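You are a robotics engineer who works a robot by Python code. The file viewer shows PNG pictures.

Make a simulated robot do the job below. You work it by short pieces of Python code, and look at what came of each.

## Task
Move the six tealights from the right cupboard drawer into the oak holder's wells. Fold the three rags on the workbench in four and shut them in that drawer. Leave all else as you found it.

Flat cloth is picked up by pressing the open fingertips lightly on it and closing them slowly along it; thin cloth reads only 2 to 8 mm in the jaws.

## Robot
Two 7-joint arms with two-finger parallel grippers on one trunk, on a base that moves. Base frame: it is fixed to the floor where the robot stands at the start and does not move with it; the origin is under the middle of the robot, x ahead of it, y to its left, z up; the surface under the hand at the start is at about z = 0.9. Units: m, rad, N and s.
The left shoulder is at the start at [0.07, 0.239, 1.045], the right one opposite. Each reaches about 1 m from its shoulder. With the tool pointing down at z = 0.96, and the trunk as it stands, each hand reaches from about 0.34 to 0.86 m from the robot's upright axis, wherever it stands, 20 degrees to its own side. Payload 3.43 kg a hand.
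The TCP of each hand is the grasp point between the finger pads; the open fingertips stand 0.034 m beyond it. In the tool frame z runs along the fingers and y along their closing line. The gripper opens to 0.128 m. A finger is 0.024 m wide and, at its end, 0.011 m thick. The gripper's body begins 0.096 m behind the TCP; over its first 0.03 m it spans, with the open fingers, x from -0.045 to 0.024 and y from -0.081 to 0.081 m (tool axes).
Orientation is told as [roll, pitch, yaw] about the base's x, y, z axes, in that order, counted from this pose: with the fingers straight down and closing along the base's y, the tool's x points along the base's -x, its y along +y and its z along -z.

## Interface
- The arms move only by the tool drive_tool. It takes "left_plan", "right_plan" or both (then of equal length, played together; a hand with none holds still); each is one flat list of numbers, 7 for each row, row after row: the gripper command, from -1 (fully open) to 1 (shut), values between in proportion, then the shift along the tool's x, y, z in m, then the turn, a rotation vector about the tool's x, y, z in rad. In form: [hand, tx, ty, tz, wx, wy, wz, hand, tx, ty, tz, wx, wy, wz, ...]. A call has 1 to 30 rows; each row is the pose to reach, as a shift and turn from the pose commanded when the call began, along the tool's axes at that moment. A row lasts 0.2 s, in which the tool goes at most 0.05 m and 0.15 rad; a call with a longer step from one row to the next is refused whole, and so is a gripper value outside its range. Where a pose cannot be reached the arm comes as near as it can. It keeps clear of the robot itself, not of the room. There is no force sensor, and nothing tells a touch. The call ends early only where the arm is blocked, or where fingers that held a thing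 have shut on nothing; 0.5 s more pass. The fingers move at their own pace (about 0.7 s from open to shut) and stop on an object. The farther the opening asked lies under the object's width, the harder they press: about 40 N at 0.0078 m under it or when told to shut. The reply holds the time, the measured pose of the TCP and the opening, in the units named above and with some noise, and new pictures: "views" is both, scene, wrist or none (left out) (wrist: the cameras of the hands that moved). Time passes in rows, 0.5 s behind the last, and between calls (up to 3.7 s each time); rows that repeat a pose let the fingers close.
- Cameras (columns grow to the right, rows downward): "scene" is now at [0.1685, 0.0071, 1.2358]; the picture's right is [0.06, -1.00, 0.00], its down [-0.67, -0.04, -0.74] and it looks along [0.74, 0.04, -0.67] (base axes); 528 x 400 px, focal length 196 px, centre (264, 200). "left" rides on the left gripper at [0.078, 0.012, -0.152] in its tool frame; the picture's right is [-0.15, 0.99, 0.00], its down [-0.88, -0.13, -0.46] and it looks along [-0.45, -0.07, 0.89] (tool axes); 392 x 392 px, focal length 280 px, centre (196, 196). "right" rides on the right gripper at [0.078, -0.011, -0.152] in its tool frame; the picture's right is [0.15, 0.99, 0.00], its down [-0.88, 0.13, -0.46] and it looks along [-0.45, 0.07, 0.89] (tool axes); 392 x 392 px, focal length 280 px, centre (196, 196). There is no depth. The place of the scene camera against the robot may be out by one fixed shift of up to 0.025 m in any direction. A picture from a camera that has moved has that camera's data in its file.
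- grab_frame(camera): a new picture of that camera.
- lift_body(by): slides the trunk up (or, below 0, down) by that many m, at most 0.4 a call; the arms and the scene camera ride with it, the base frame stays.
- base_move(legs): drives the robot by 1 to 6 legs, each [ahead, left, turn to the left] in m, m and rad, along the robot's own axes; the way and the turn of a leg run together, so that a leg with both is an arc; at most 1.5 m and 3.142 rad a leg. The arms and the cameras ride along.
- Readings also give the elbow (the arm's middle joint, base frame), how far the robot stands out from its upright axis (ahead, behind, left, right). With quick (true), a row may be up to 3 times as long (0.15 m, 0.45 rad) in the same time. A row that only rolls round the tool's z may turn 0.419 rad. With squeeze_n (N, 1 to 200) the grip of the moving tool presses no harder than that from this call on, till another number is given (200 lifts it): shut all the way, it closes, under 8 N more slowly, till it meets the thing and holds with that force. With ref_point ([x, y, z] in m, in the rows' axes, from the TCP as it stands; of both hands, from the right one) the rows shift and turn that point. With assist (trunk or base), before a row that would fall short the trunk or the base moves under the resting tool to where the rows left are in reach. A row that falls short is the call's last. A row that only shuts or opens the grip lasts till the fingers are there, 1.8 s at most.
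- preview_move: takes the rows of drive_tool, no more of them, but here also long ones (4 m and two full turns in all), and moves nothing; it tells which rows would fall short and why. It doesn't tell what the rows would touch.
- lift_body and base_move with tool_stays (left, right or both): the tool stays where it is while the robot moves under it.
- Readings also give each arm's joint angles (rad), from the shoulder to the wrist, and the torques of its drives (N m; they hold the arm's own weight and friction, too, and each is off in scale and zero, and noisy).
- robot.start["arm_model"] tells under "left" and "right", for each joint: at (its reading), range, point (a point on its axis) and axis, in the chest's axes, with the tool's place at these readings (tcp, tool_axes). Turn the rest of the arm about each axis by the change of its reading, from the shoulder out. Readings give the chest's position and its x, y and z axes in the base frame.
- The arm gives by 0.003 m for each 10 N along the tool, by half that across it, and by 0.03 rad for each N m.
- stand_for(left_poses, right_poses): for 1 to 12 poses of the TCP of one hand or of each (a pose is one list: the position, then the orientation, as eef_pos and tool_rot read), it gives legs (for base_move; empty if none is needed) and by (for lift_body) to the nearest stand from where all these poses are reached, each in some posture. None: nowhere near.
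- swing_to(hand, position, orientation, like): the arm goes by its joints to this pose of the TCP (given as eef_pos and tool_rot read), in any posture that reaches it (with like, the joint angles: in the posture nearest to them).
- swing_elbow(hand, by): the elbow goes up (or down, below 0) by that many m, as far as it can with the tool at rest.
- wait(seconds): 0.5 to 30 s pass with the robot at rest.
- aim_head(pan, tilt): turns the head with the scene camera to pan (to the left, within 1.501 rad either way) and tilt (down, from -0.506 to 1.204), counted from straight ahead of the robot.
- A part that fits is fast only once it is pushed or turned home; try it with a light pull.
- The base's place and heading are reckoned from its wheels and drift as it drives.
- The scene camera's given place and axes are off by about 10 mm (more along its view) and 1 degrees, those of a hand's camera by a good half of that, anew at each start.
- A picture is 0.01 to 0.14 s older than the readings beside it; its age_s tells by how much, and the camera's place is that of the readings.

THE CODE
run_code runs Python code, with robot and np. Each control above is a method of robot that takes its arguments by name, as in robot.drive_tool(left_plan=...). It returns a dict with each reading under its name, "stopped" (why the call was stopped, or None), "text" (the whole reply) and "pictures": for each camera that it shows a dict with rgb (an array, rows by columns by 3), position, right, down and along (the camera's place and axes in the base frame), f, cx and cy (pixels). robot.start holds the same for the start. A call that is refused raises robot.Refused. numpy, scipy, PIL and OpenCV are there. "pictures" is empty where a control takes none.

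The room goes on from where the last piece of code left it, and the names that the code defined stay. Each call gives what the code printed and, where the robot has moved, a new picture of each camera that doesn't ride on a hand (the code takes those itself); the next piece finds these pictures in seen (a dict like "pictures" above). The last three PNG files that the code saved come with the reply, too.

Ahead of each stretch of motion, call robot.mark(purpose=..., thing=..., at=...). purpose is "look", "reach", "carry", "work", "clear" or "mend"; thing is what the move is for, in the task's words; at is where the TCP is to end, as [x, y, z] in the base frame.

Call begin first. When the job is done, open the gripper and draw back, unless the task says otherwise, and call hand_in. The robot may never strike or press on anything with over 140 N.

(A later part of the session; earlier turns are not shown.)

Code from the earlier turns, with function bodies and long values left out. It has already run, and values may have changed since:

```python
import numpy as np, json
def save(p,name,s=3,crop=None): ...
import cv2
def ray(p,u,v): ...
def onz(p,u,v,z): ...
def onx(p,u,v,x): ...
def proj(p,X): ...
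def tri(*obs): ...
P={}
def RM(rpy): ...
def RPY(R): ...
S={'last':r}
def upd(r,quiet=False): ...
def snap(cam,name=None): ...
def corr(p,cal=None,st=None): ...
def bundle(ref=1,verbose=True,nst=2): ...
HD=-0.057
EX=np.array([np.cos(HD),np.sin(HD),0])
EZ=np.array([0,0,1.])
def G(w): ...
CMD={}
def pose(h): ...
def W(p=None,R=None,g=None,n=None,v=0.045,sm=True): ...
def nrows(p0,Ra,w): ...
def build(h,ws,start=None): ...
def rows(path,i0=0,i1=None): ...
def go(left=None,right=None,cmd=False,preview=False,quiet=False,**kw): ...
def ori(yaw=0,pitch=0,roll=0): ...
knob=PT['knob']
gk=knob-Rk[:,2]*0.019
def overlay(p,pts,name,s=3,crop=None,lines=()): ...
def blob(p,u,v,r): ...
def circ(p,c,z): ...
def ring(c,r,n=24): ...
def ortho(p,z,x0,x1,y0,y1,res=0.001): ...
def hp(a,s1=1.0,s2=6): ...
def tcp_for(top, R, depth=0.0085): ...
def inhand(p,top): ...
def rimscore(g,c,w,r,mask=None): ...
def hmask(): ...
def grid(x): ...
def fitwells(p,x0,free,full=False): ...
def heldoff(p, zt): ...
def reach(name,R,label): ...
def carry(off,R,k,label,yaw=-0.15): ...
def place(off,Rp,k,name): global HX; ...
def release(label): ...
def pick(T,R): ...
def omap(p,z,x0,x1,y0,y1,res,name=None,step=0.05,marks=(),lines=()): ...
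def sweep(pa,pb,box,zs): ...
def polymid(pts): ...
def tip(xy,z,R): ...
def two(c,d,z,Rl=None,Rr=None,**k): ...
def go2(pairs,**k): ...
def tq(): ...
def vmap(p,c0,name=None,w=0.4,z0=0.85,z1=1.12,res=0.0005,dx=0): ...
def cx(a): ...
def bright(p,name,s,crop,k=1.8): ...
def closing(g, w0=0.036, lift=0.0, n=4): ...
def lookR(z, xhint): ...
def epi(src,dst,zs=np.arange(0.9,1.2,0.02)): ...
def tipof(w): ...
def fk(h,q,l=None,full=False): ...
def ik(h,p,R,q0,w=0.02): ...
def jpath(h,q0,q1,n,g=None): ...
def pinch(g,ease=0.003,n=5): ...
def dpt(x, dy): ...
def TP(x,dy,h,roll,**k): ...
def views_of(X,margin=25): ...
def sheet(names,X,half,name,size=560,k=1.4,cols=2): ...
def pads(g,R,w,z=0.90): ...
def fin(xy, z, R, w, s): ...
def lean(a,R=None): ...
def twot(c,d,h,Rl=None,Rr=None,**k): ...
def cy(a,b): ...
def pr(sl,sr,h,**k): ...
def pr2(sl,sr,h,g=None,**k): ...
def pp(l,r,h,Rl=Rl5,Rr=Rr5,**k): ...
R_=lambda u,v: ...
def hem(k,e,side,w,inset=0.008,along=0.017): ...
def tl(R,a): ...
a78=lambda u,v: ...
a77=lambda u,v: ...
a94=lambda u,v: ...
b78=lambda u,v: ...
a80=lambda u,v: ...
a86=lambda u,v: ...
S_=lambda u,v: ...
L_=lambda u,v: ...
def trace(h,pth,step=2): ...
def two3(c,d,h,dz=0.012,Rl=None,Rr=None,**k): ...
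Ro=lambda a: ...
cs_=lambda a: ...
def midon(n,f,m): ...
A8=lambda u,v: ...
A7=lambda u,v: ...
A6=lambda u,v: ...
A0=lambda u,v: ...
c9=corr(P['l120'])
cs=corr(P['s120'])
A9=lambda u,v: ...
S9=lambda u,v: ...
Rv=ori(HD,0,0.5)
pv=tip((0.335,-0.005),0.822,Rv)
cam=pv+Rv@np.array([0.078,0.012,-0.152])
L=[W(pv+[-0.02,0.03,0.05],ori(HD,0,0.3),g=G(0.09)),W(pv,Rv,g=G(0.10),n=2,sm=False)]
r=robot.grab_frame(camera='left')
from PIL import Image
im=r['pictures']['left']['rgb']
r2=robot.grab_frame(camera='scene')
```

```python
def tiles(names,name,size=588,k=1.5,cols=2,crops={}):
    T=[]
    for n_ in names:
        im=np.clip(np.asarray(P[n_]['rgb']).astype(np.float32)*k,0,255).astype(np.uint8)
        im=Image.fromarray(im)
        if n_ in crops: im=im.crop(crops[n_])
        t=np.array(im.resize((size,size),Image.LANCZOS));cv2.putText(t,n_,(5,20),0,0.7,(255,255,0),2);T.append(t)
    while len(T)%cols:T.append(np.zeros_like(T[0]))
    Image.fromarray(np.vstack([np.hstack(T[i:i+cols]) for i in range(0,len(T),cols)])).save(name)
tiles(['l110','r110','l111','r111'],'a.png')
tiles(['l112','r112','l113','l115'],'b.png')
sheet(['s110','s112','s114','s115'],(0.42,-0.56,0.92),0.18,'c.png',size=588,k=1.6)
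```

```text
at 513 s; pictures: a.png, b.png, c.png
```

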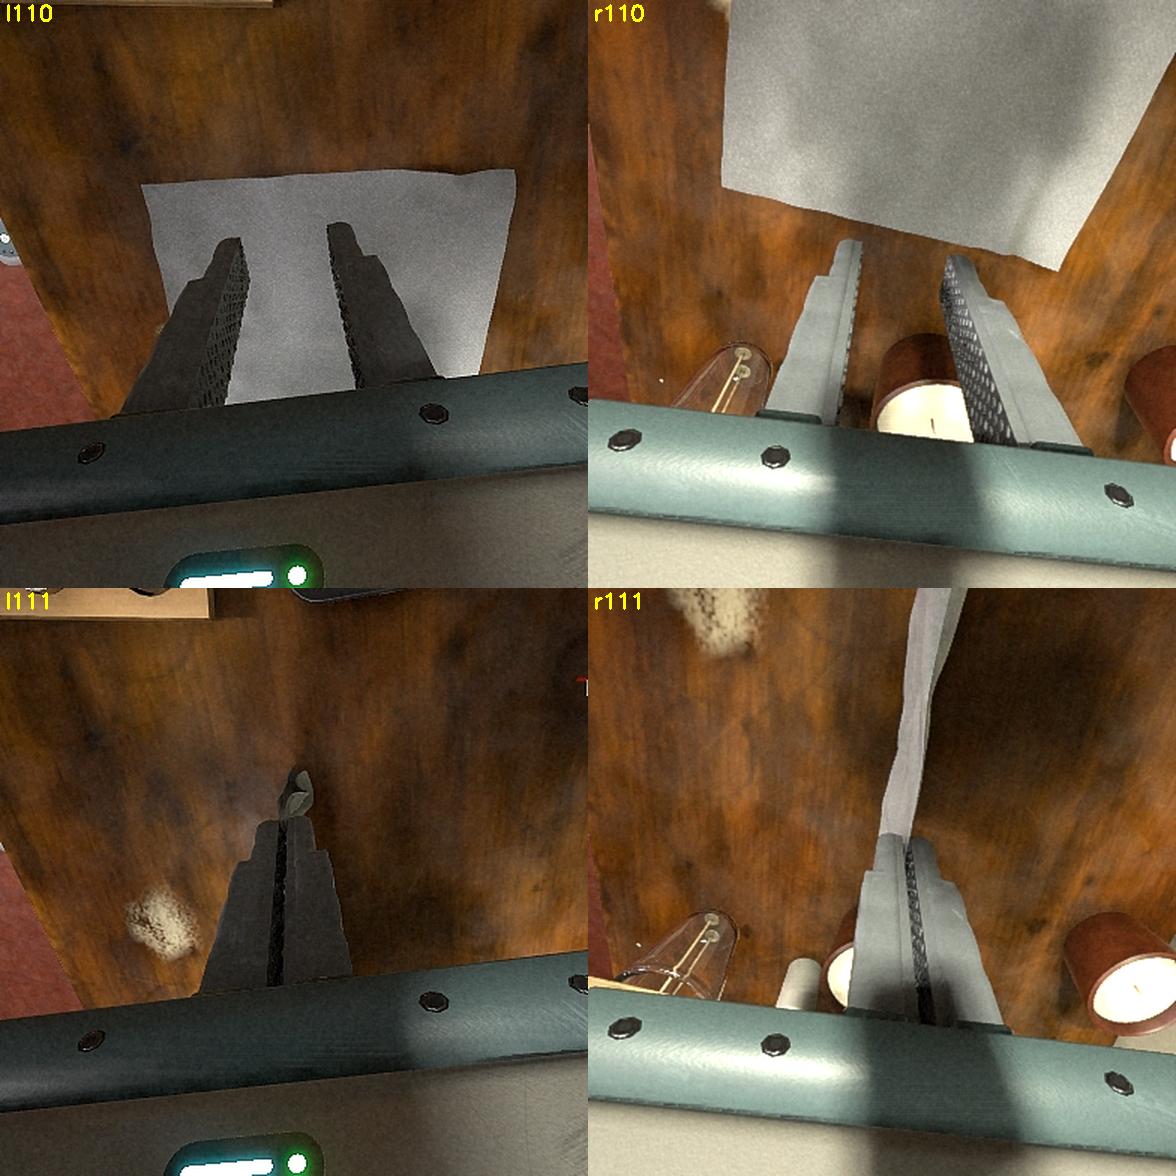

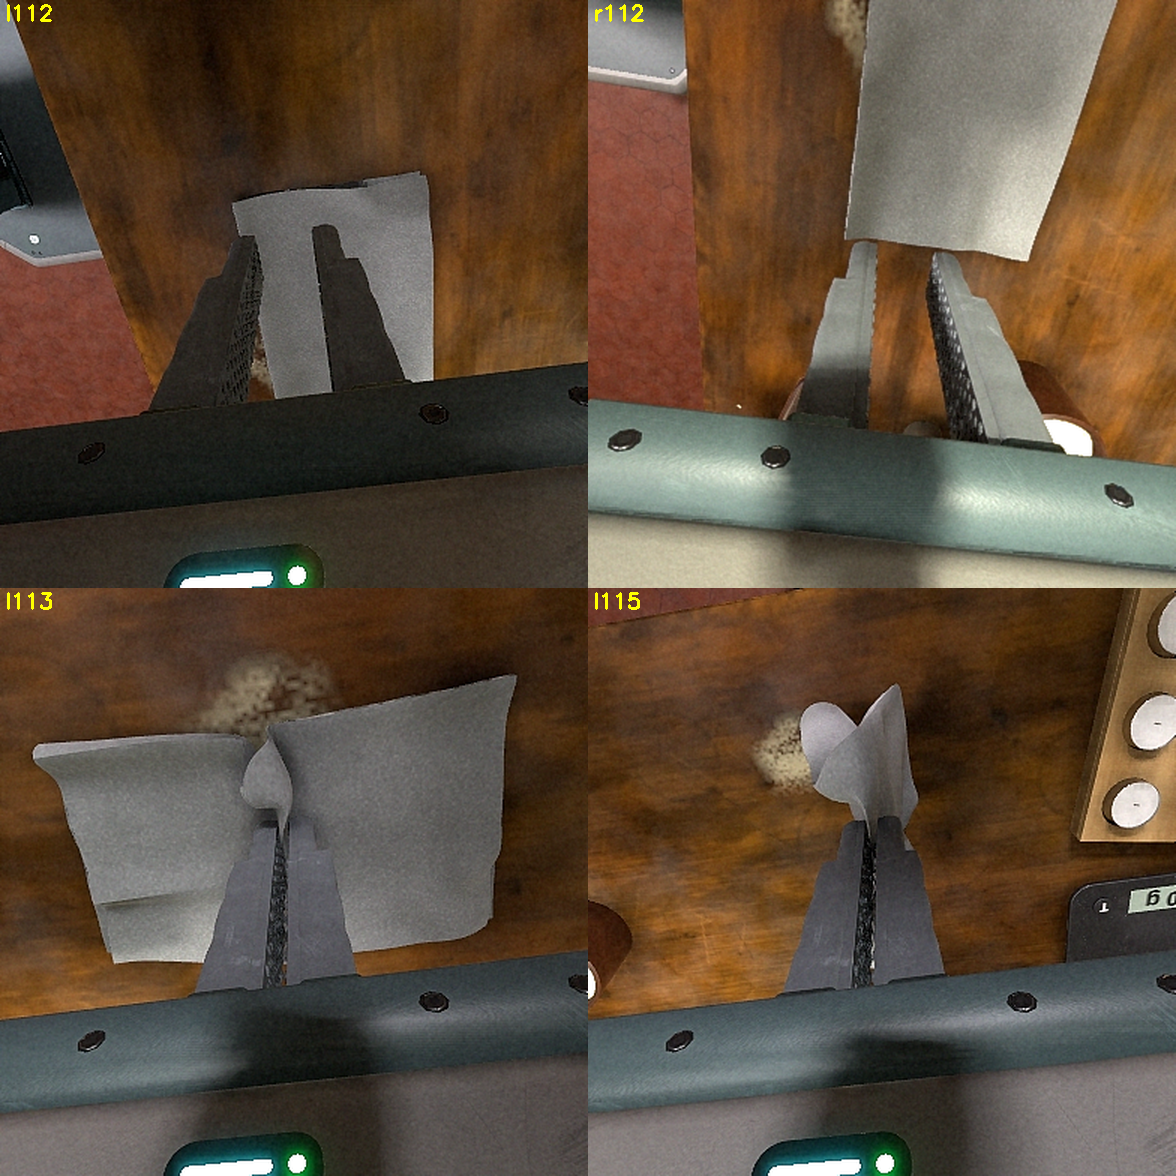

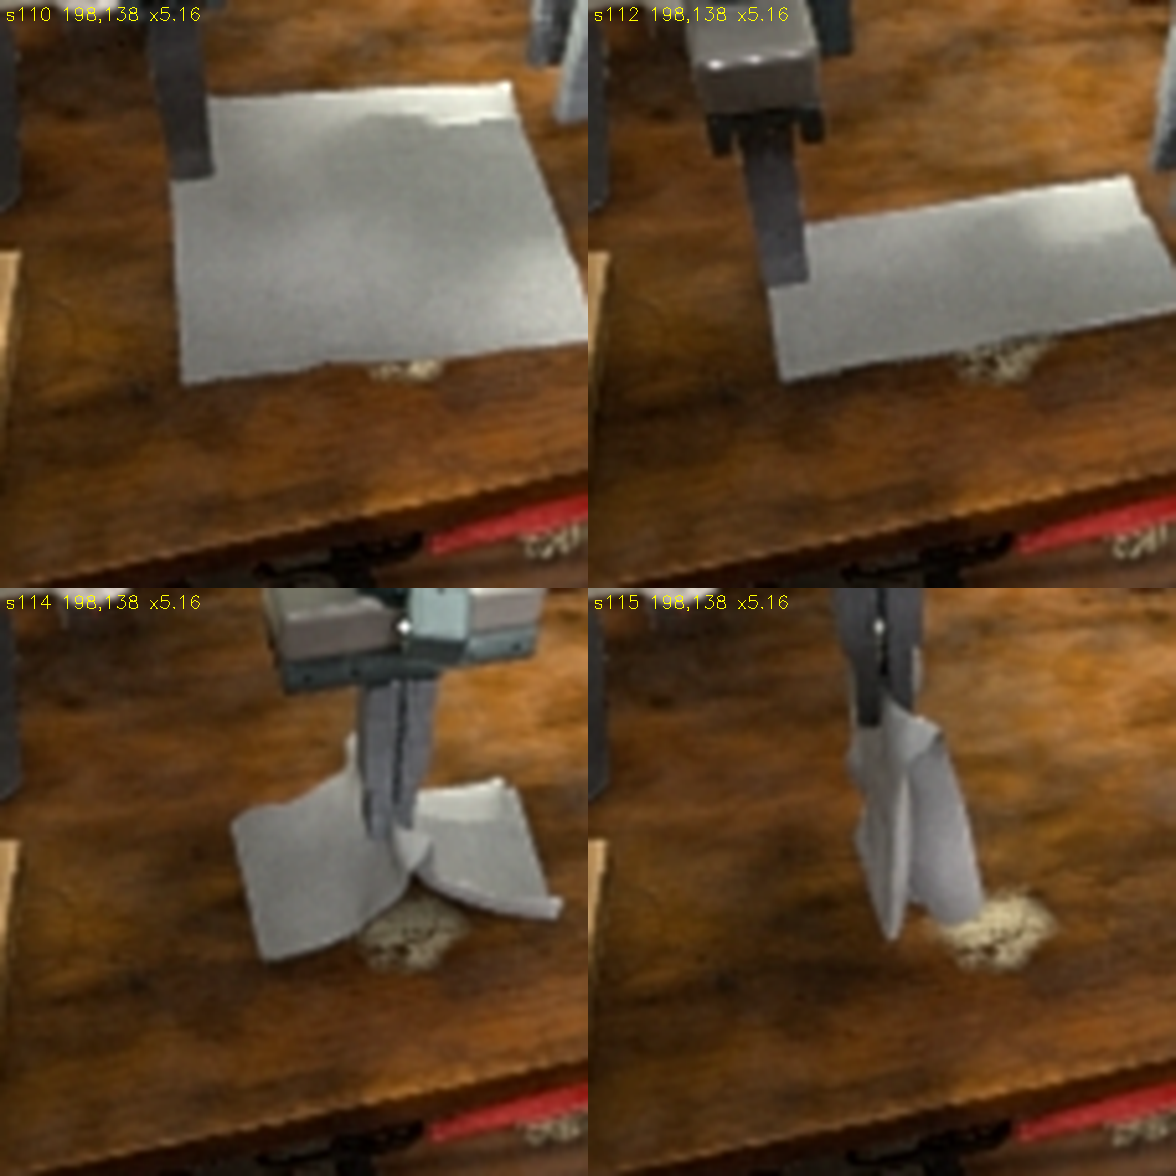

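```python
tiles(['l113','l114','l116','l117'],'a.png',k=1.8,crops={'l113':(240,130,370,260),'l114':(120,60,360,300),'l116':(80,20,320,260)})
tiles(['l118','l119','l120'],'b.png',k=2.2,crops={'l118':(30,40,220,230),'l120':(30,40,220,230)})
bright(snap('left','l121'),'c.png',9,(45,65,175,195),k=2.6);
```

```text
at 513 s; pictures: a.png, b.png, c.png
```

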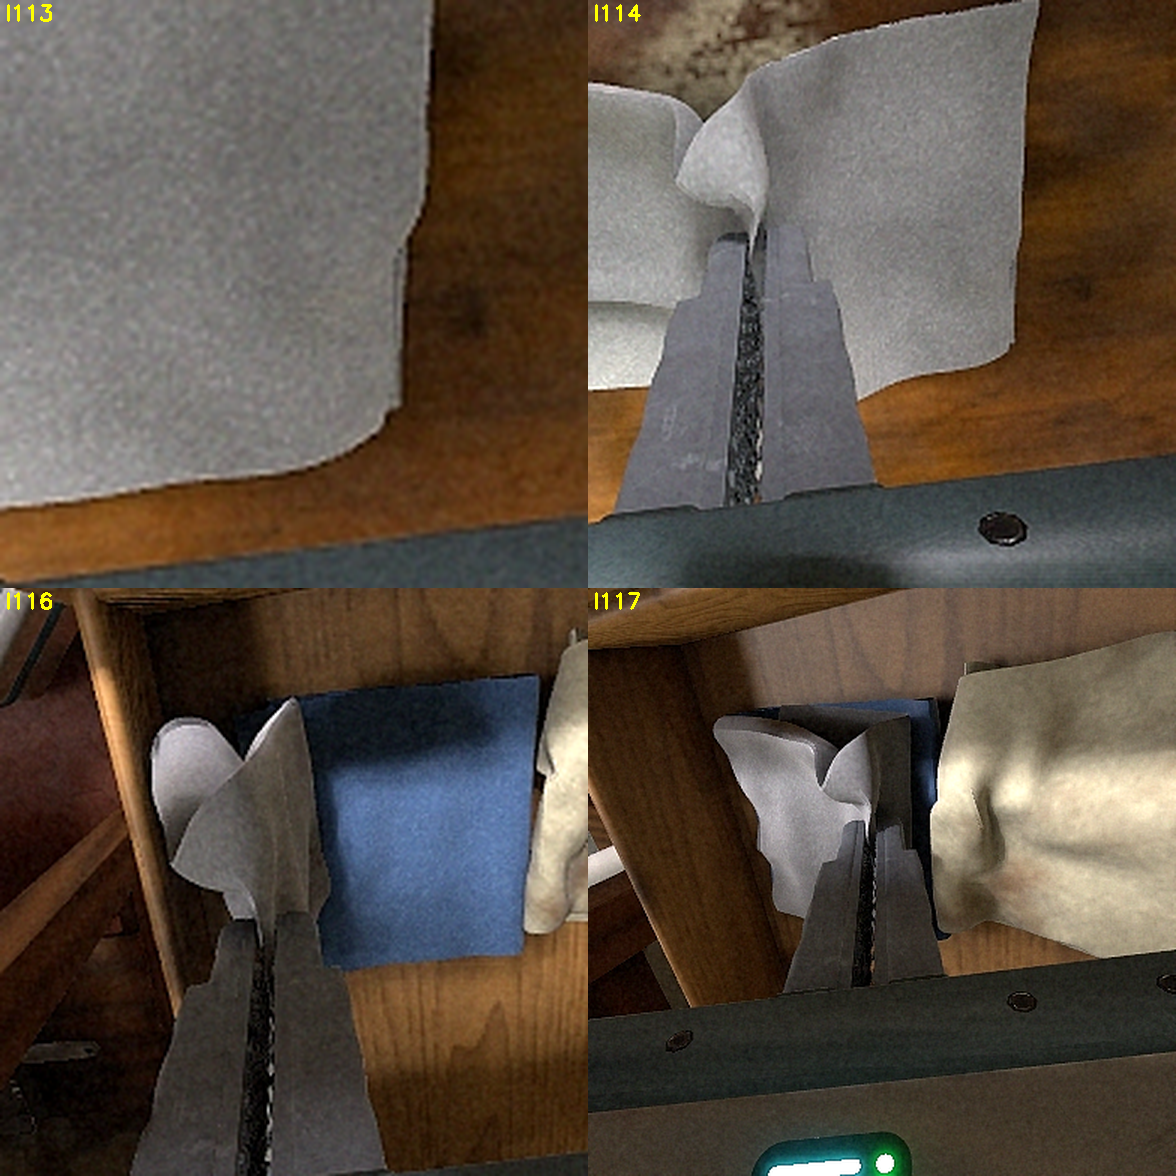

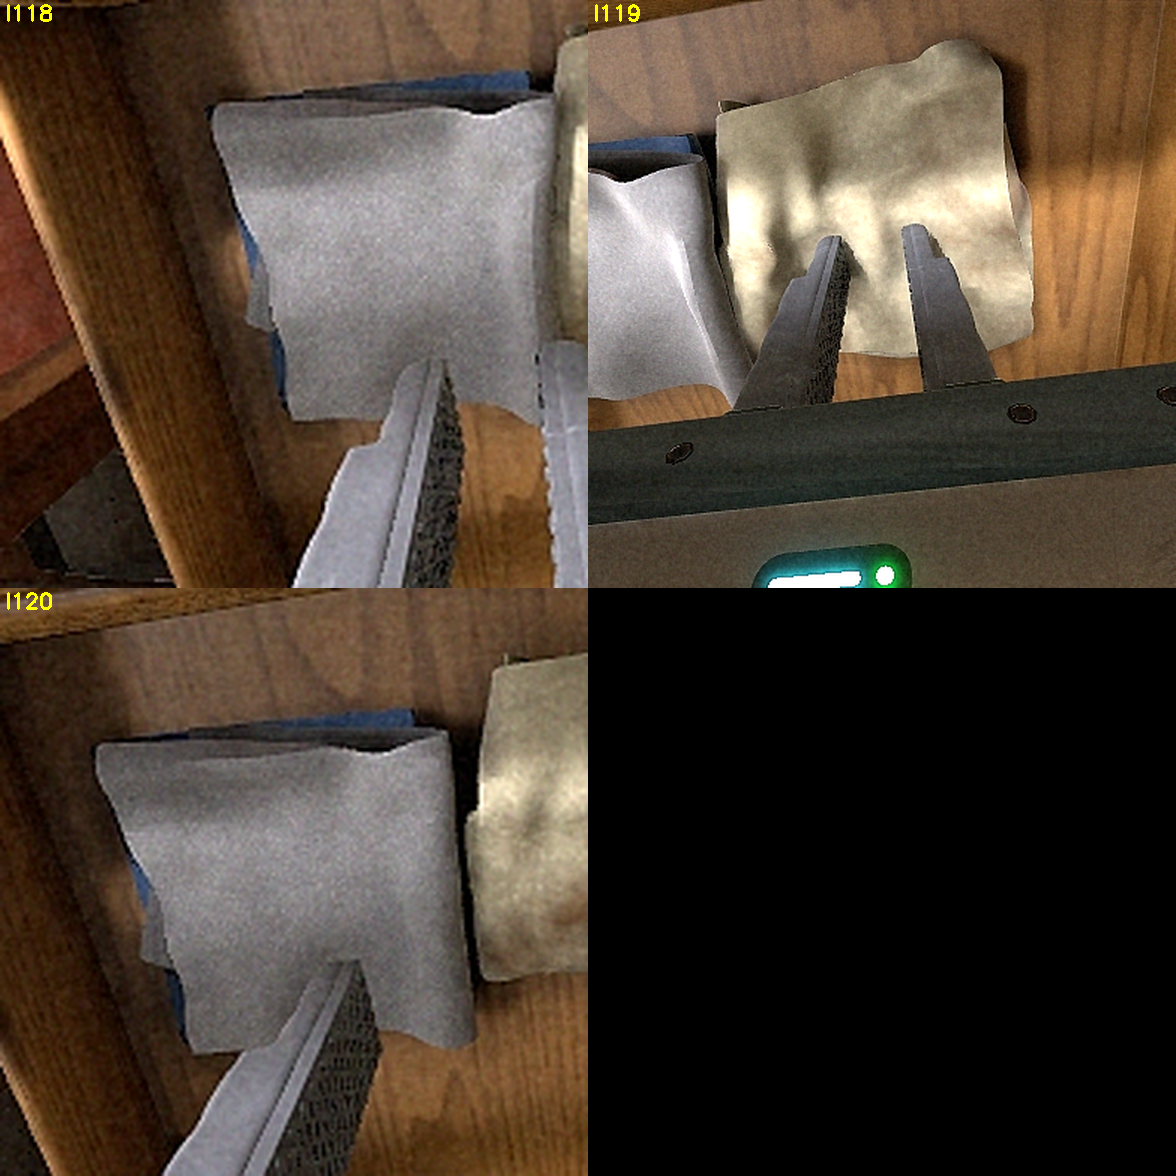

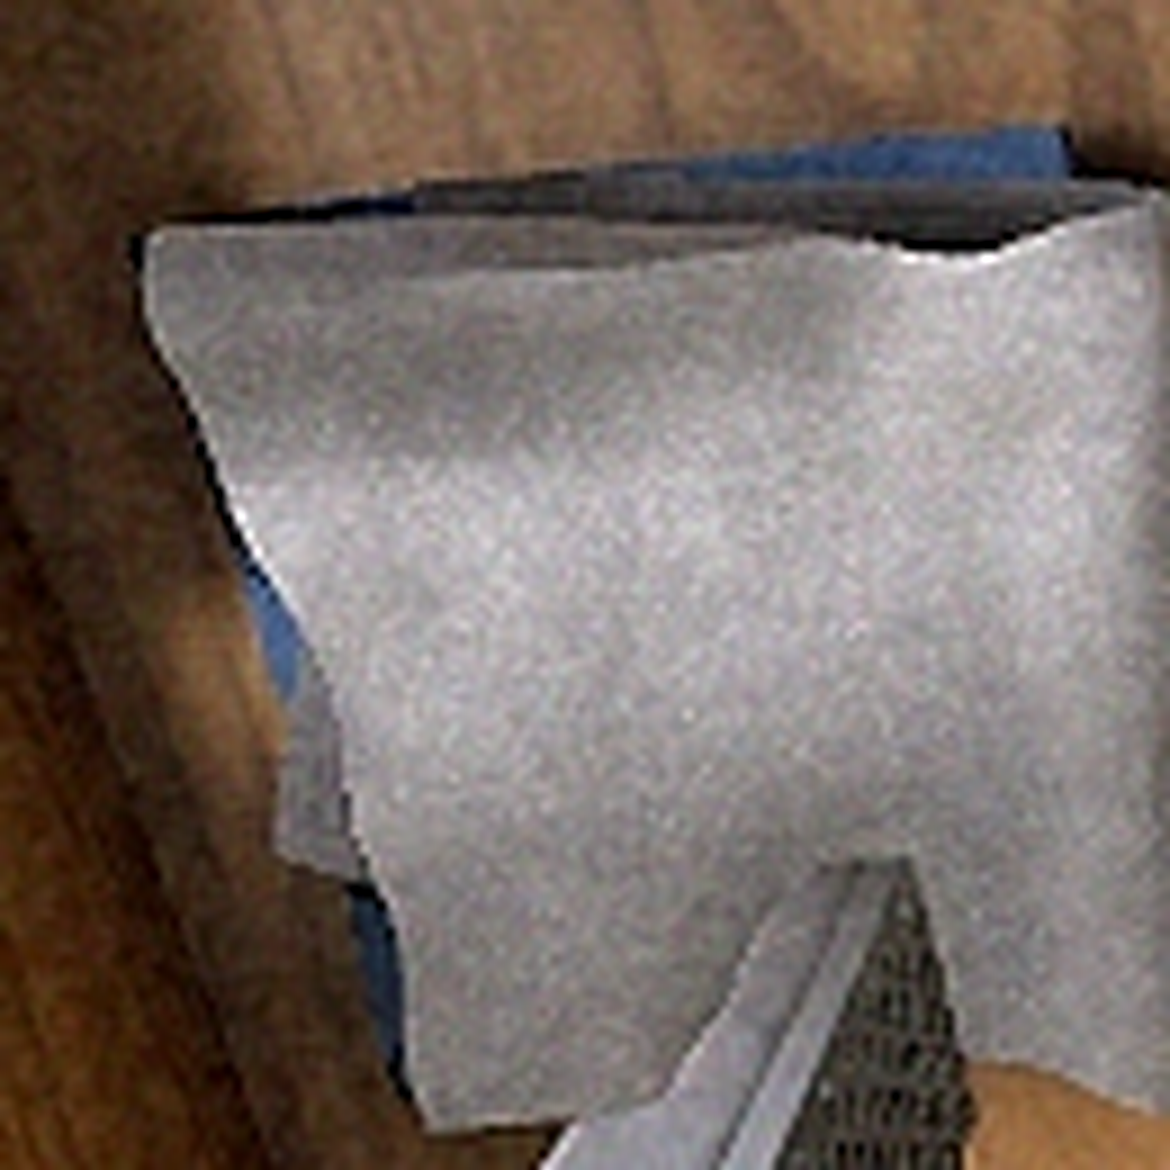

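```python
A=[]
for i in range(12):
    A.append(robot.grab_frame(camera='left')['pictures']['left']['rgb'].astype(np.float32))
Am=np.mean(A,0);print(np.std(A,0).mean())
def zoom(Am,crop,s,name,k=3.0):
    im=Am[crop[1]:crop[3],crop[0]:crop[2]]
    im=cv2.resize(im,None,fx=s,fy=s,interpolation=cv2.INTER_CUBIC)
    Image.fromarray(np.clip(im*k,0,255).astype(np.uint8)).save(name)
zoom(Am,(45,65,195,205),8,'a.png',2.8)
zoom(Am,(65,125,115,185),18,'b.png',3.4)
```

```text
3.5955005
at 513 s; pictures: a.png, b.png
```

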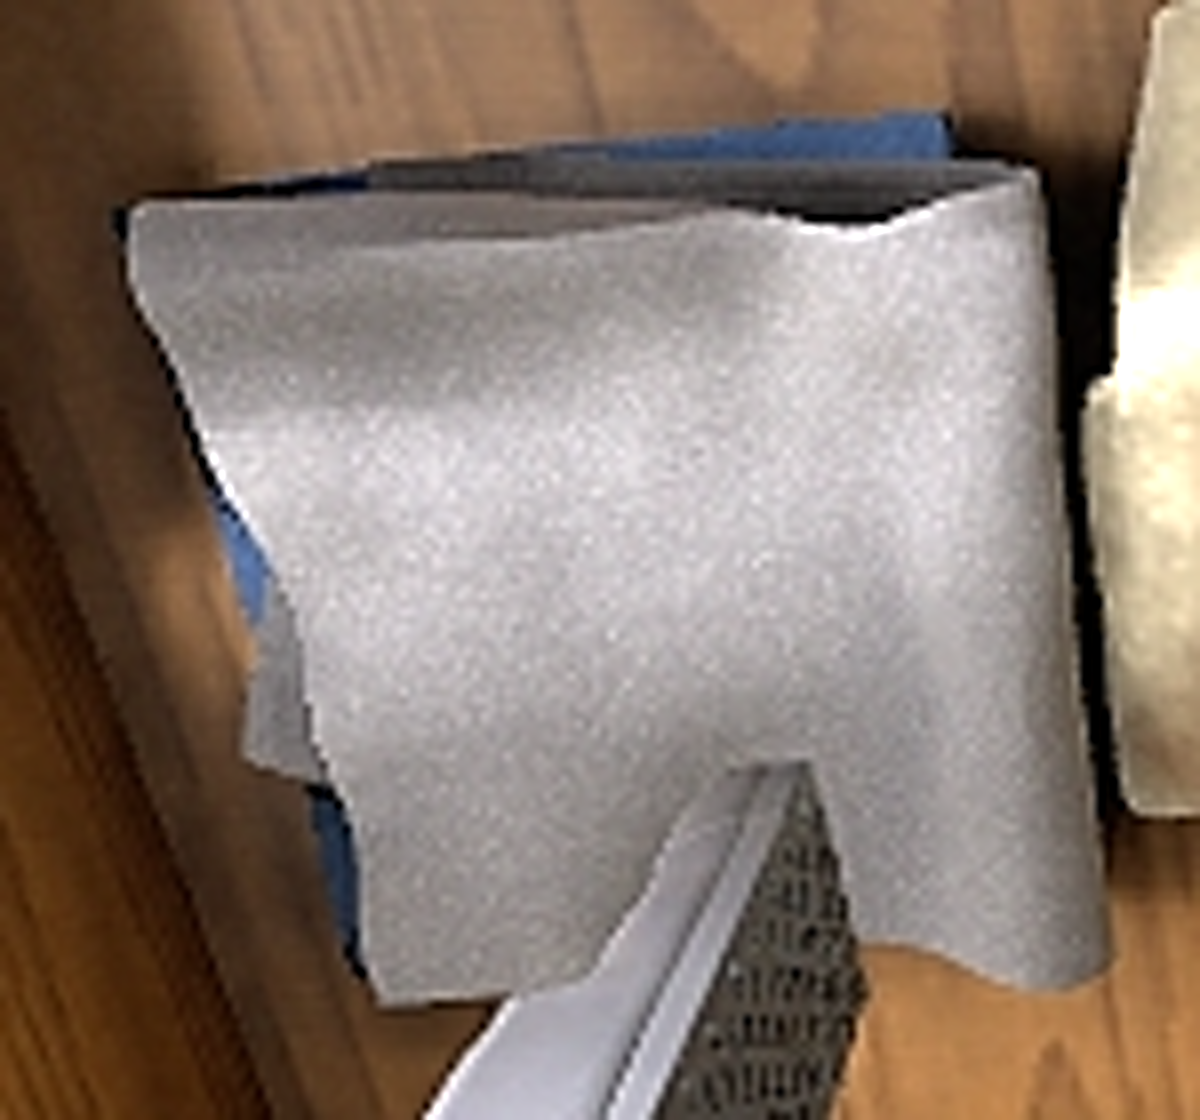

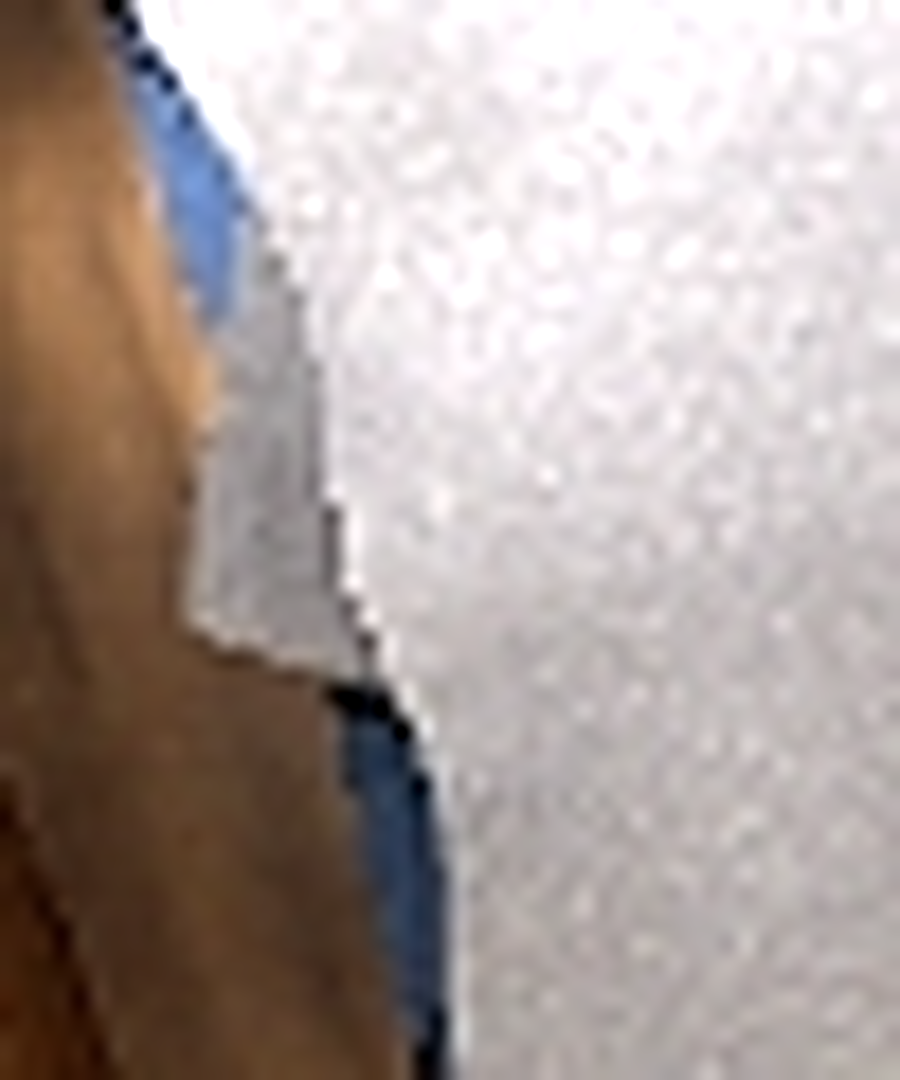

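```python
p=corr(P['l121'])
def zp(u,v): return (45+(u+0.5)/8-0.5,65+(v+0.5)/8-0.5)
pts={'top_near':((132,205),0.772),'top_far':((380,1003),0.766),'bot_near':((368,175),0.762),'peep':((244,758),0.762),'peep_in':((266,610),0.762),'peep_far2':((325,782),0.765),
'fold_near':((1035,175),0.77),'fold_far':((1108,965),0.77),'blue_near_fold':((945,117),0.758),'blue_near_r':((120,210),0.755),'blue_far_r':((360,975),0.755)}
X={}
for k,((u,v),z) in pts.items():
    X[k]=onz(p,*zp(u,v),z);print(k,np.round(X[k],4))
d=lambda a,b:print(a,b,round(np.linalg.norm(X[a]-X[b]),4))
d('top_near','top_far');d('top_near','fold_near');d('top_far','fold_far');d('fold_near','fold_far');d('bot_near','fold_near');d('bot_near','peep');d('peep','fold_far');d('peep','fold_near');d('peep','top_far')
# the strip on the bench
q=corr(P['l112']);a=[onz(q,u/1.5,v/1.5,0.90) for u,v in [(233,204),(427,175)]]
q=corr(P['r112']);b=[onz(q,(u-588)/1.5,v/1.5,0.90) for u,v in [(846,238),(1028,261)]]
print(np.round(a,3),np.round(b,3),np.linalg.norm(a[0]-b[0]),np.linalg.norm(a[1]-b[1]),np.linalg.norm(a[0]-a[1]),np.linalg.norm(b[0]-b[1]))
pp_=dict(p);pp_['rgb']=np.clip(Am*2.6,0,255).astype(np.uint8)
omap(pp_,0.765,0.17,0.40,-0.09,0.30,0.00035,'a.png');
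```

```text
top_near [ 0.207  -0.0175  0.772 ]
top_far [ 0.3401 -0.0328  0.766 ]
bot_near [0.2104 0.0142 0.762 ]
peep [ 0.2934 -0.0403  0.762 ]
peep_in [ 0.2701 -0.0267  0.762 ]
peep_far2 [ 0.2993 -0.0271  0.765 ]
fold_near [0.2295 0.1127 0.77  ]
fold_far [0.3569 0.0951 0.77  ]
blue_near_fold [0.22   0.1004 0.758 ]
blue_near_r [ 0.2079 -0.0274  0.755 ]
blue_far_r [ 0.3384 -0.0397  0.755 ]
top_near top_far 0.134
top_near fold_near 0.1322
top_far fold_far 0.129
fold_near fold_far 0.1287
bot_near fold_near 0.1007
bot_near peep 0.0993
peep fold_far 0.1497
peep fold_near 0.166
peep top_far 0.0474
[[ 0.381 -0.493  0.9  ]
 [ 0.506 -0.5    0.9  ]] [[ 0.371 -0.749  0.9  ]
 [ 0.495 -0.754  0.9  ]] 0.2560008950976579 0.2541935099285282 0.12557820336582834 0.12441568610194953
at 513 s; pictures: a.png
```

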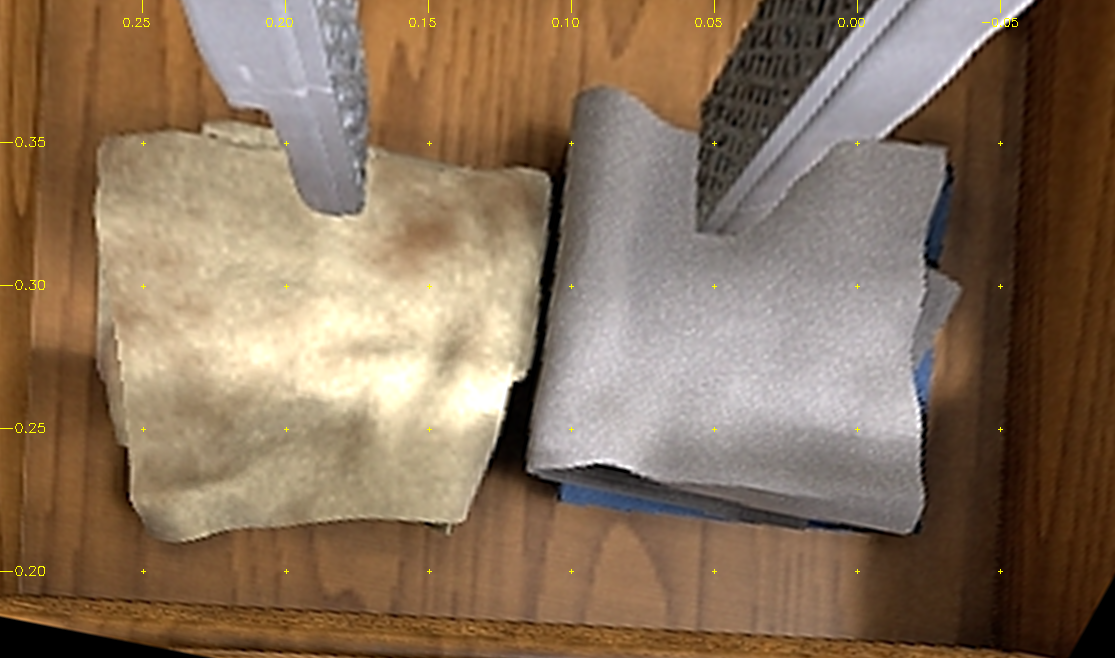

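```python
ps=corr(snap('scene','s121'))
print('bench near-left corner',onz(ps,243/2,535/2,0.898),'bench left edge',onz(ps,275/2,390/2,0.898),'cupboard corner',onz(ps,208/2,492/2,0.8965))
Rv=ori(HD,0,0.5);pv=tip((0.325,-0.002),0.808,Rv)
for sx in(-0.045,0.024):
    for d_ in (0.096,0.126,0.17):
        print(np.round(pv+Rv@np.array([sx,-0.085,-d_]),3),end=' ')
    print()
print('cam',pv+Rv@np.array([0.078,0.012,-0.152]))
for s_ in (0,0.02,0.04,0.06): print('finger outer',np.round(pv+Rv@np.array([0,-(0.007+0.011+0.2*s_),0.034-s_]),3))
L=[W(pv,Rv,g=G(0.014),n=7)]
go(left=L,cmd=True,preview=True)
print(knob,gk)
```

```text
bench near-left corner [ 0.3023 -0.1789  0.898 ] bench left edge [ 0.547  -0.1918  0.898 ] cupboard corner [ 0.3797 -0.1236  0.8965]
[ 0.362 -0.141  0.881] [ 0.361 -0.156  0.908] [ 0.36  -0.177  0.946] 
[ 0.293 -0.137  0.881] [ 0.292 -0.152  0.908] [ 0.291 -0.173  0.946] 
cam [ 0.2426 -0.0761  0.977 ]
finger outer [ 0.324 -0.018  0.799]
finger outer [ 0.323 -0.031  0.815]
finger outer [ 0.323 -0.044  0.831]
finger outer [ 0.322 -0.057  0.846]
rows 7 every row is in reach
[0.3956 0.0994 0.8021] [0.3873 0.0999 0.8192]
at 513 s; pictures: scene
```

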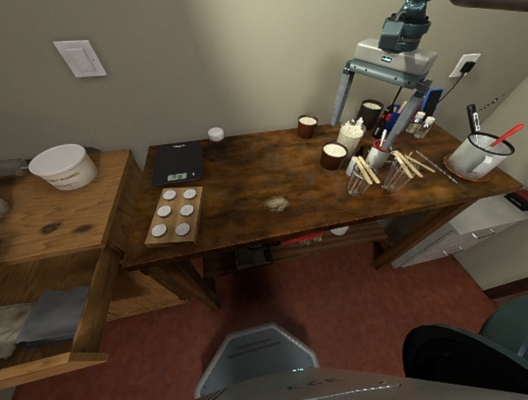

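```python
Rv=ori(HD,0,0.5);pv=tip((0.308,0.004),0.812,Rv)
robot.mark(purpose='look',thing='grey rag in the drawer',at=[float(v) for v in pv])
go(left=[W(pv,Rv,g=G(0.016),n=7)],cmd=True,views='none')
A=[robot.grab_frame(camera='left')['pictures']['left']['rgb'].astype(np.float32) for i in range(6)]
p=snap('left','l122');Am=np.mean(A,0)
zoom(Am,(0,0,392,392),3,'a.png',2.0)
u,v=proj(corr(p),(0.293,-0.04,0.762));print(u,v)
u=int(u);v=int(v)
zoom(Am,(max(0,u-40),max(0,v-60),u+80,v+70),9,'b.png',2.6)
```

```text
t 514.7 stopped None | base [-0.1139, -0.4305, -0.054] chest z 1.2241
  left [0.3065, -0.0126, 0.8434] [0.504, 0.0, -0.054] gap 0.0163 q [1.445, 1.134, -2.014, 2.306, 0.988, -1.689, 1.286] elb [0.192, 0.166, 1.184]
  right [0.3798, -0.8189, 1.1502] [-0.002, 0.0, -1.1] gap 0.128 q [2.265, 1.026, -2.03, 1.957, -1.201, 1.585, -1.246] elb [0.119, -1.038, 1.371]
110.08077809785453 154.9935336432582
at 515 s; pictures: scene, a.png, b.png
```

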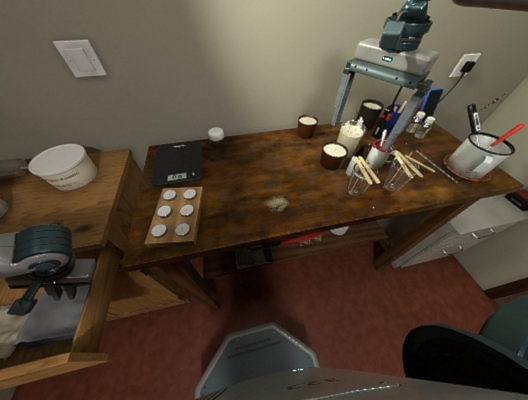

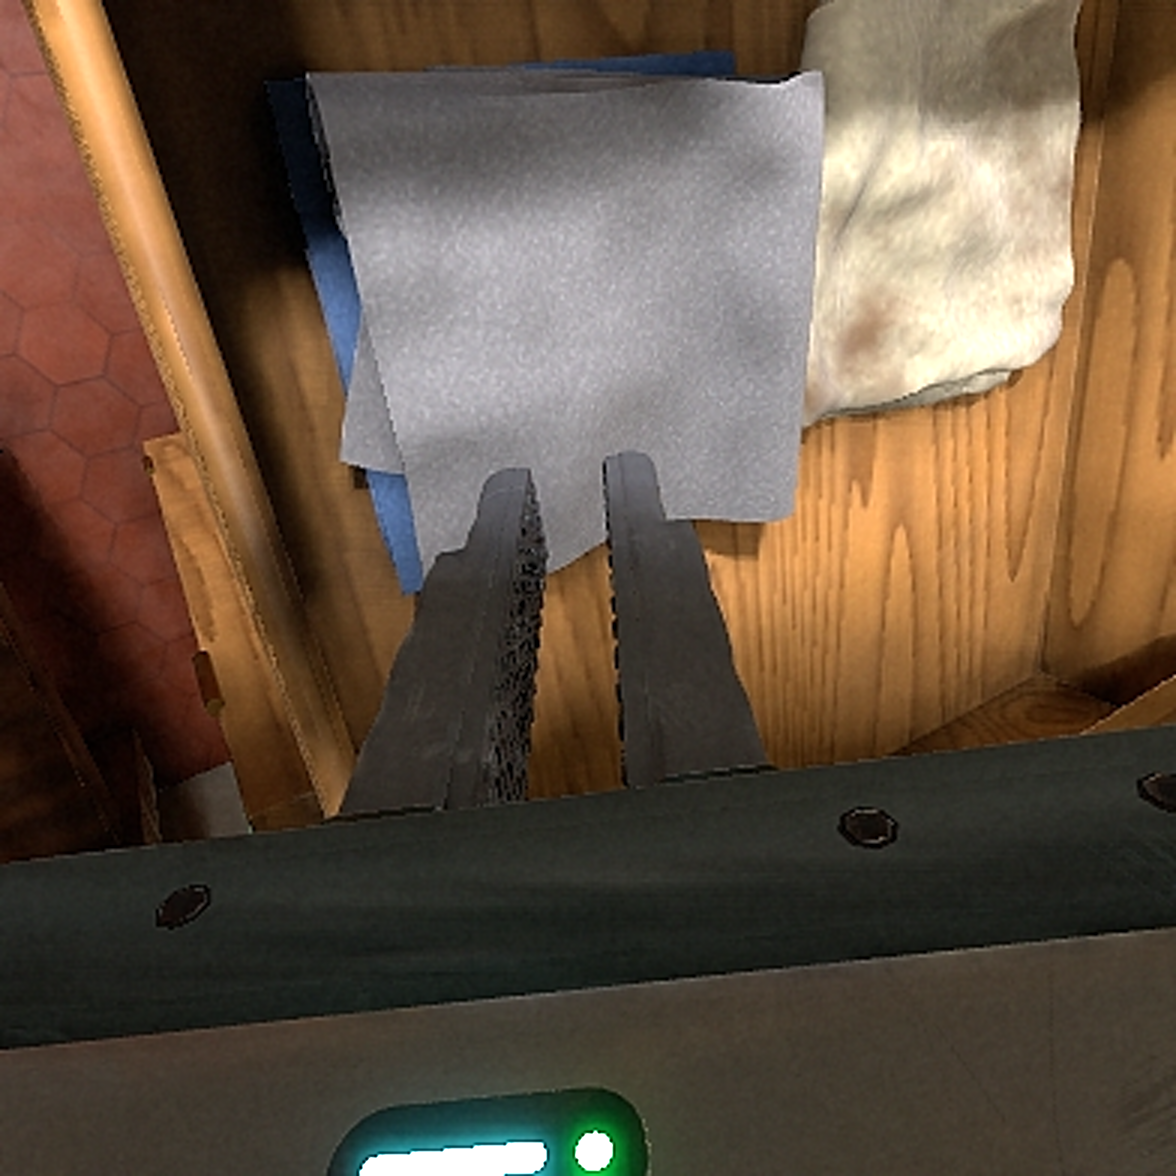

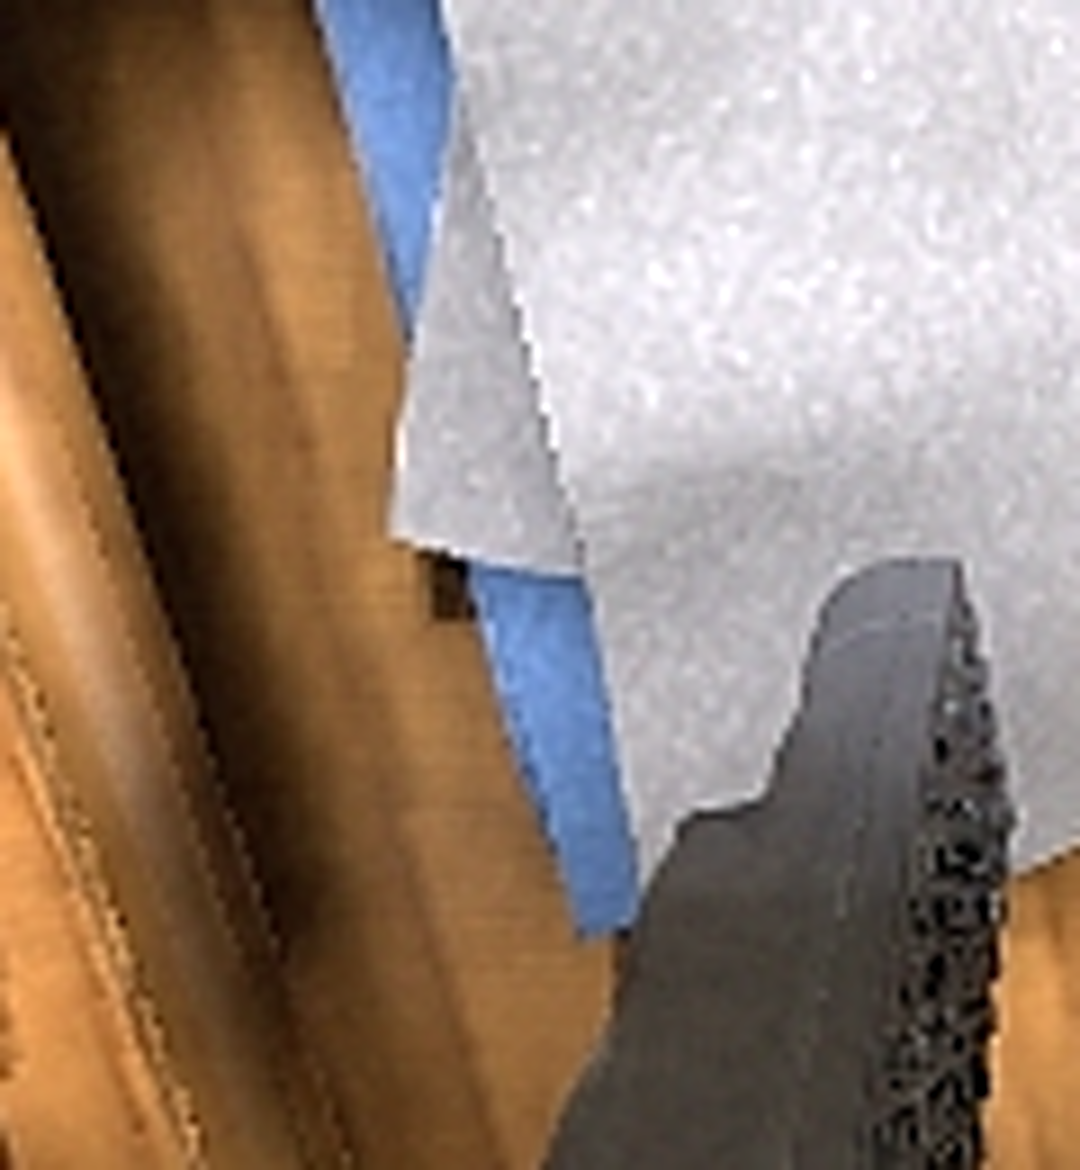

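```python
a=corr(P['l121']);b=corr(P['l122'])
z3=lambda u,v:((u+0.5)/3-0.5,(v+0.5)/3-0.5)
def tri2(a,ua,b,ub):
    o1,d1=ray(a,*ua);o2,d2=ray(b,*ub)
    t=np.linalg.lstsq(np.stack([d1,-d2],1),o2-o1,rcond=None)[0];x1=o1+d1*t[0];x2=o2+d2*t[1]
    return np.round((x1+x2)/2,4),round(np.linalg.norm(x1-x2),4)
for k,(ua,ub) in {'peep':((244,758),(340,461)),'top_near':((132,205),(309,73)),'fold_near':((1035,175),(821,72)),'bot_near':((368,175),(428,68)),'blue_far':((360,975),(404,594)),'blue_fold':((945,117),(733,52))}.items():
    print(k,tri2(a,zp(*ua),b,z3(*ub)))
# drawer front as seen now
Rk=ori(HD,-0.45)
print(Rk[:,2])
kn=np.array(knob)-EX*0.27;print(kn)
```

```text
peep (array([ 0.2918, -0.0381,  0.7662]), np.float64(0.0009))
top_near (array([ 0.2073, -0.0175,  0.7719]), np.float64(0.0005))
fold_near (array([0.2283, 0.114 , 0.7849]), np.float64(0.0004))
bot_near (array([0.21  , 0.0137, 0.7609]), np.float64(0.0008))
blue_far (array([ 0.3337, -0.0338,  0.7667]), np.float64(0.0004))
blue_fold (array([0.2193, 0.1011, 0.765 ]), np.float64(0.0005))
[ 0.4343 -0.0248 -0.9004]
[0.126  0.1148 0.8021]
at 515 s; pictures: none, as the robot has not moved
```

```python
Rk=ori(HD,-0.5)
kn=np.array(knob)-EX*0.27
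pre=kn-EX*0.055+EZ*0.022
L1=[W(np.array([0.262,0.035,0.915]),ori(HD,-0.1,0.27),n=3),
    W(np.array([0.15,0.09,0.922]),ori(HD,-0.33,0.06),g=G(0.008),n=3),
    W(np.array([0.078,0.115,0.895]),Rk,g=1,n=2),
    W(pre,Rk,n=2,sm=False)]
go(left=L1,cmd=True,preview=True)
go(left=L1+[W(pre+EX*0.31,Rk,n=10)],cmd=True,preview=True)
pa=build('left',L1,CMD['left'])
for p_,R_ in zip(pa[0],pa[1]): print(np.round(p_,3),'tip',np.round(p_+R_[:,2]*0.034,3),'fwd edge',np.round(p_+R_[:,2]*0.034-R_[:,0]*0.012,3))
```

```text
rows 10 left hand would fall short: row 4, 5, 6, 7, 8, 9, 10 (row 4: joint 4 at its end (1 is at the shoulder); short by 0.014 m and 0.035 rad; another posture of the arm reaches the last pose; with assist the robot looks for a place from which the rows are in reach)
rows 20 left hand would fall short: row 4, 5, 6, 7, 8, 9, 10 (row 4: joint 4 at its end (1 is at the shoulder); short by 0.014 m and 0.035 rad; another posture of the arm reaches the last pose; with assist the robot looks for a place from which the rows are in reach)
[ 0.307 -0.012  0.842] tip [0.308 0.004 0.812] fwd edge [0.32  0.003 0.812]
[0.292 0.003 0.866] tip [0.294 0.017 0.835] fwd edge [0.306 0.017 0.836]
[0.277 0.019 0.891] tip [0.28  0.031 0.859] fwd edge [0.292 0.03  0.86 ]
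[0.258 0.036 0.911] tip [0.261 0.044 0.878] fwd edge [0.273 0.044 0.879]
[0.225 0.053 0.917] tip [0.231 0.06  0.885] fwd edge [0.243 0.059 0.887]
[0.187 0.072 0.92 ] tip [0.196 0.076 0.887] fwd edge [0.208 0.075 0.89 ]
[0.15  0.089 0.919] tip [0.161 0.09  0.887] fwd edge [0.173 0.09  0.891]
[0.114 0.103 0.909] tip [0.128 0.103 0.877] fwd edge [0.139 0.102 0.882]
[0.085 0.113 0.891] tip [0.101 0.112 0.861] fwd edge [0.111 0.111 0.867]
[0.075 0.116 0.86 ] tip [0.091 0.116 0.83 ] fwd edge [0.101 0.115 0.835]
[0.071 0.118 0.824] tip [0.087 0.117 0.794] fwd edge [0.098 0.116 0.8  ]
at 515 s; pictures: scene
```

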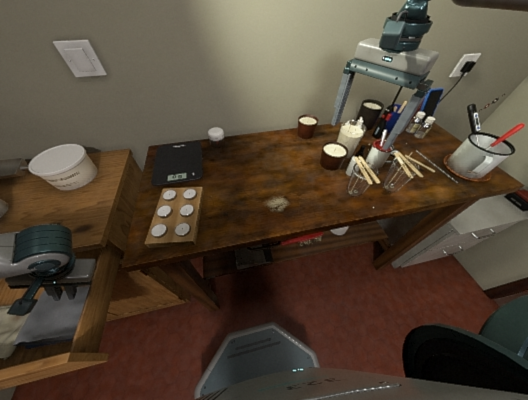

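```python
l=S['last'];print({k:l[k] for k in l if 'chest' in k})
def plan(p0,r0,p1,r1):
    Ra=ori(HD,p0,r0);Rb=ori(HD,p1,r1)
    c=lambda R,s: kn+EX*s-R[:,2]*0.026   # finger end beside the knob
    L1=[W(np.array([0.275,0.04,0.905]),ori(HD,0,0.2),n=3),
    W(np.array([0.16,0.11,0.915]),ori(HD,p0*0.5,r0*0.6),g=G(0.008),n=3),
    W(c(Ra,-0.04)+EZ*0.075,Ra,g=1,n=2),
    W(c(Ra,-0.04),Ra,n=2,sm=False)]
    return L1,[W(c(Rb,0.25),Rb,n=10)]
for a_ in [(0,0,-0.45,0),(-0.2,-0.3,-0.45,-0.1),(-0.3,-0.5,-0.45,-0.3),(-0.15,-0.15,-0.45,0)]:
    L1,L2=plan(*a_);print(a_);go(left=L1+L2,cmd=True,preview=True)
```

```text
{'chest position': [-0.1126, -0.4326, 1.2241], 'chest axes': [[0.9984, -0.0565, -0.0028], [0.0565, 0.9984, -0.0002], [0.0028, 0.0001, 1.0]]}
(0, 0, -0.45, 0)
rows 20 every row is in reach
(-0.2, -0.3, -0.45, -0.1)
rows 20 every row is in reach
(-0.3, -0.5, -0.45, -0.3)
rows 21 every row is in reach
(-0.15, -0.15, -0.45, 0)
rows 20 every row is in reach
at 515 s; pictures: scene
```

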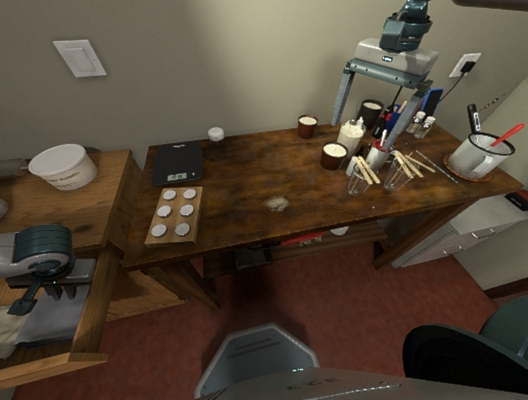

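```python
L1,L2=plan(-0.2,-0.2,-0.45,0)
r=go(left=L1+L2,cmd=True,preview=True)
pa=build('left',L1,CMD['left'])
for p_,R_ in zip(pa[0],pa[1]): print(np.round(p_,3),'tip',np.round(p_+R_[:,2]*0.034,3))
if 'every row' in r['text']:
    robot.mark(purpose='reach',thing='right cupboard drawer knob',at=[float(v) for v in L1[-1]['p']])
    go(left=L1,cmd=True,views='none')
    p=snap('left','l123')
    bright(p,'a.png',3,(0,0,392,392),k=1.6)
    print(proj(corr(p),kn))
```

```text
rows 20 every row is in reach
[ 0.307 -0.012  0.842] tip [0.308 0.004 0.812]
[0.296 0.005 0.863] tip [0.297 0.018 0.832]
[0.286 0.023 0.884] tip [0.286 0.033 0.851]
[0.269 0.041 0.901] tip [0.27  0.048 0.868]
[0.237 0.063 0.908] tip [0.238 0.066 0.875]
[0.198 0.087 0.912] tip [0.201 0.086 0.878]
[0.16  0.107 0.913] tip [0.163 0.102 0.879]
[0.121 0.116 0.909] tip [0.125 0.111 0.875]
[0.089 0.121 0.896] tip [0.095 0.114 0.863]
[0.081 0.123 0.865] tip [0.088 0.115 0.832]
[0.081 0.123 0.827] tip [0.088 0.115 0.794]
t 517.2 stopped None | base [-0.1138, -0.4305, -0.054] chest z 1.2232
  left [0.0809, 0.1226, 0.8295] [-0.195, -0.201, -0.054] gap 0.0 q [1.716, 2.33, -2.133, 2.211, 1.433, -1.089, -0.14] elb [-0.283, 0.147, 1.167]
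  right [0.3803, -0.8187, 1.15] [-0.002, 0.0, -1.1] gap 0.128 q [2.262, 1.023, -2.03, 1.95, -1.199, 1.585, -1.25] elb [0.121, -1.037, 1.371]
[201.6711 213.596 ]
at 517 s; pictures: scene, a.png
```

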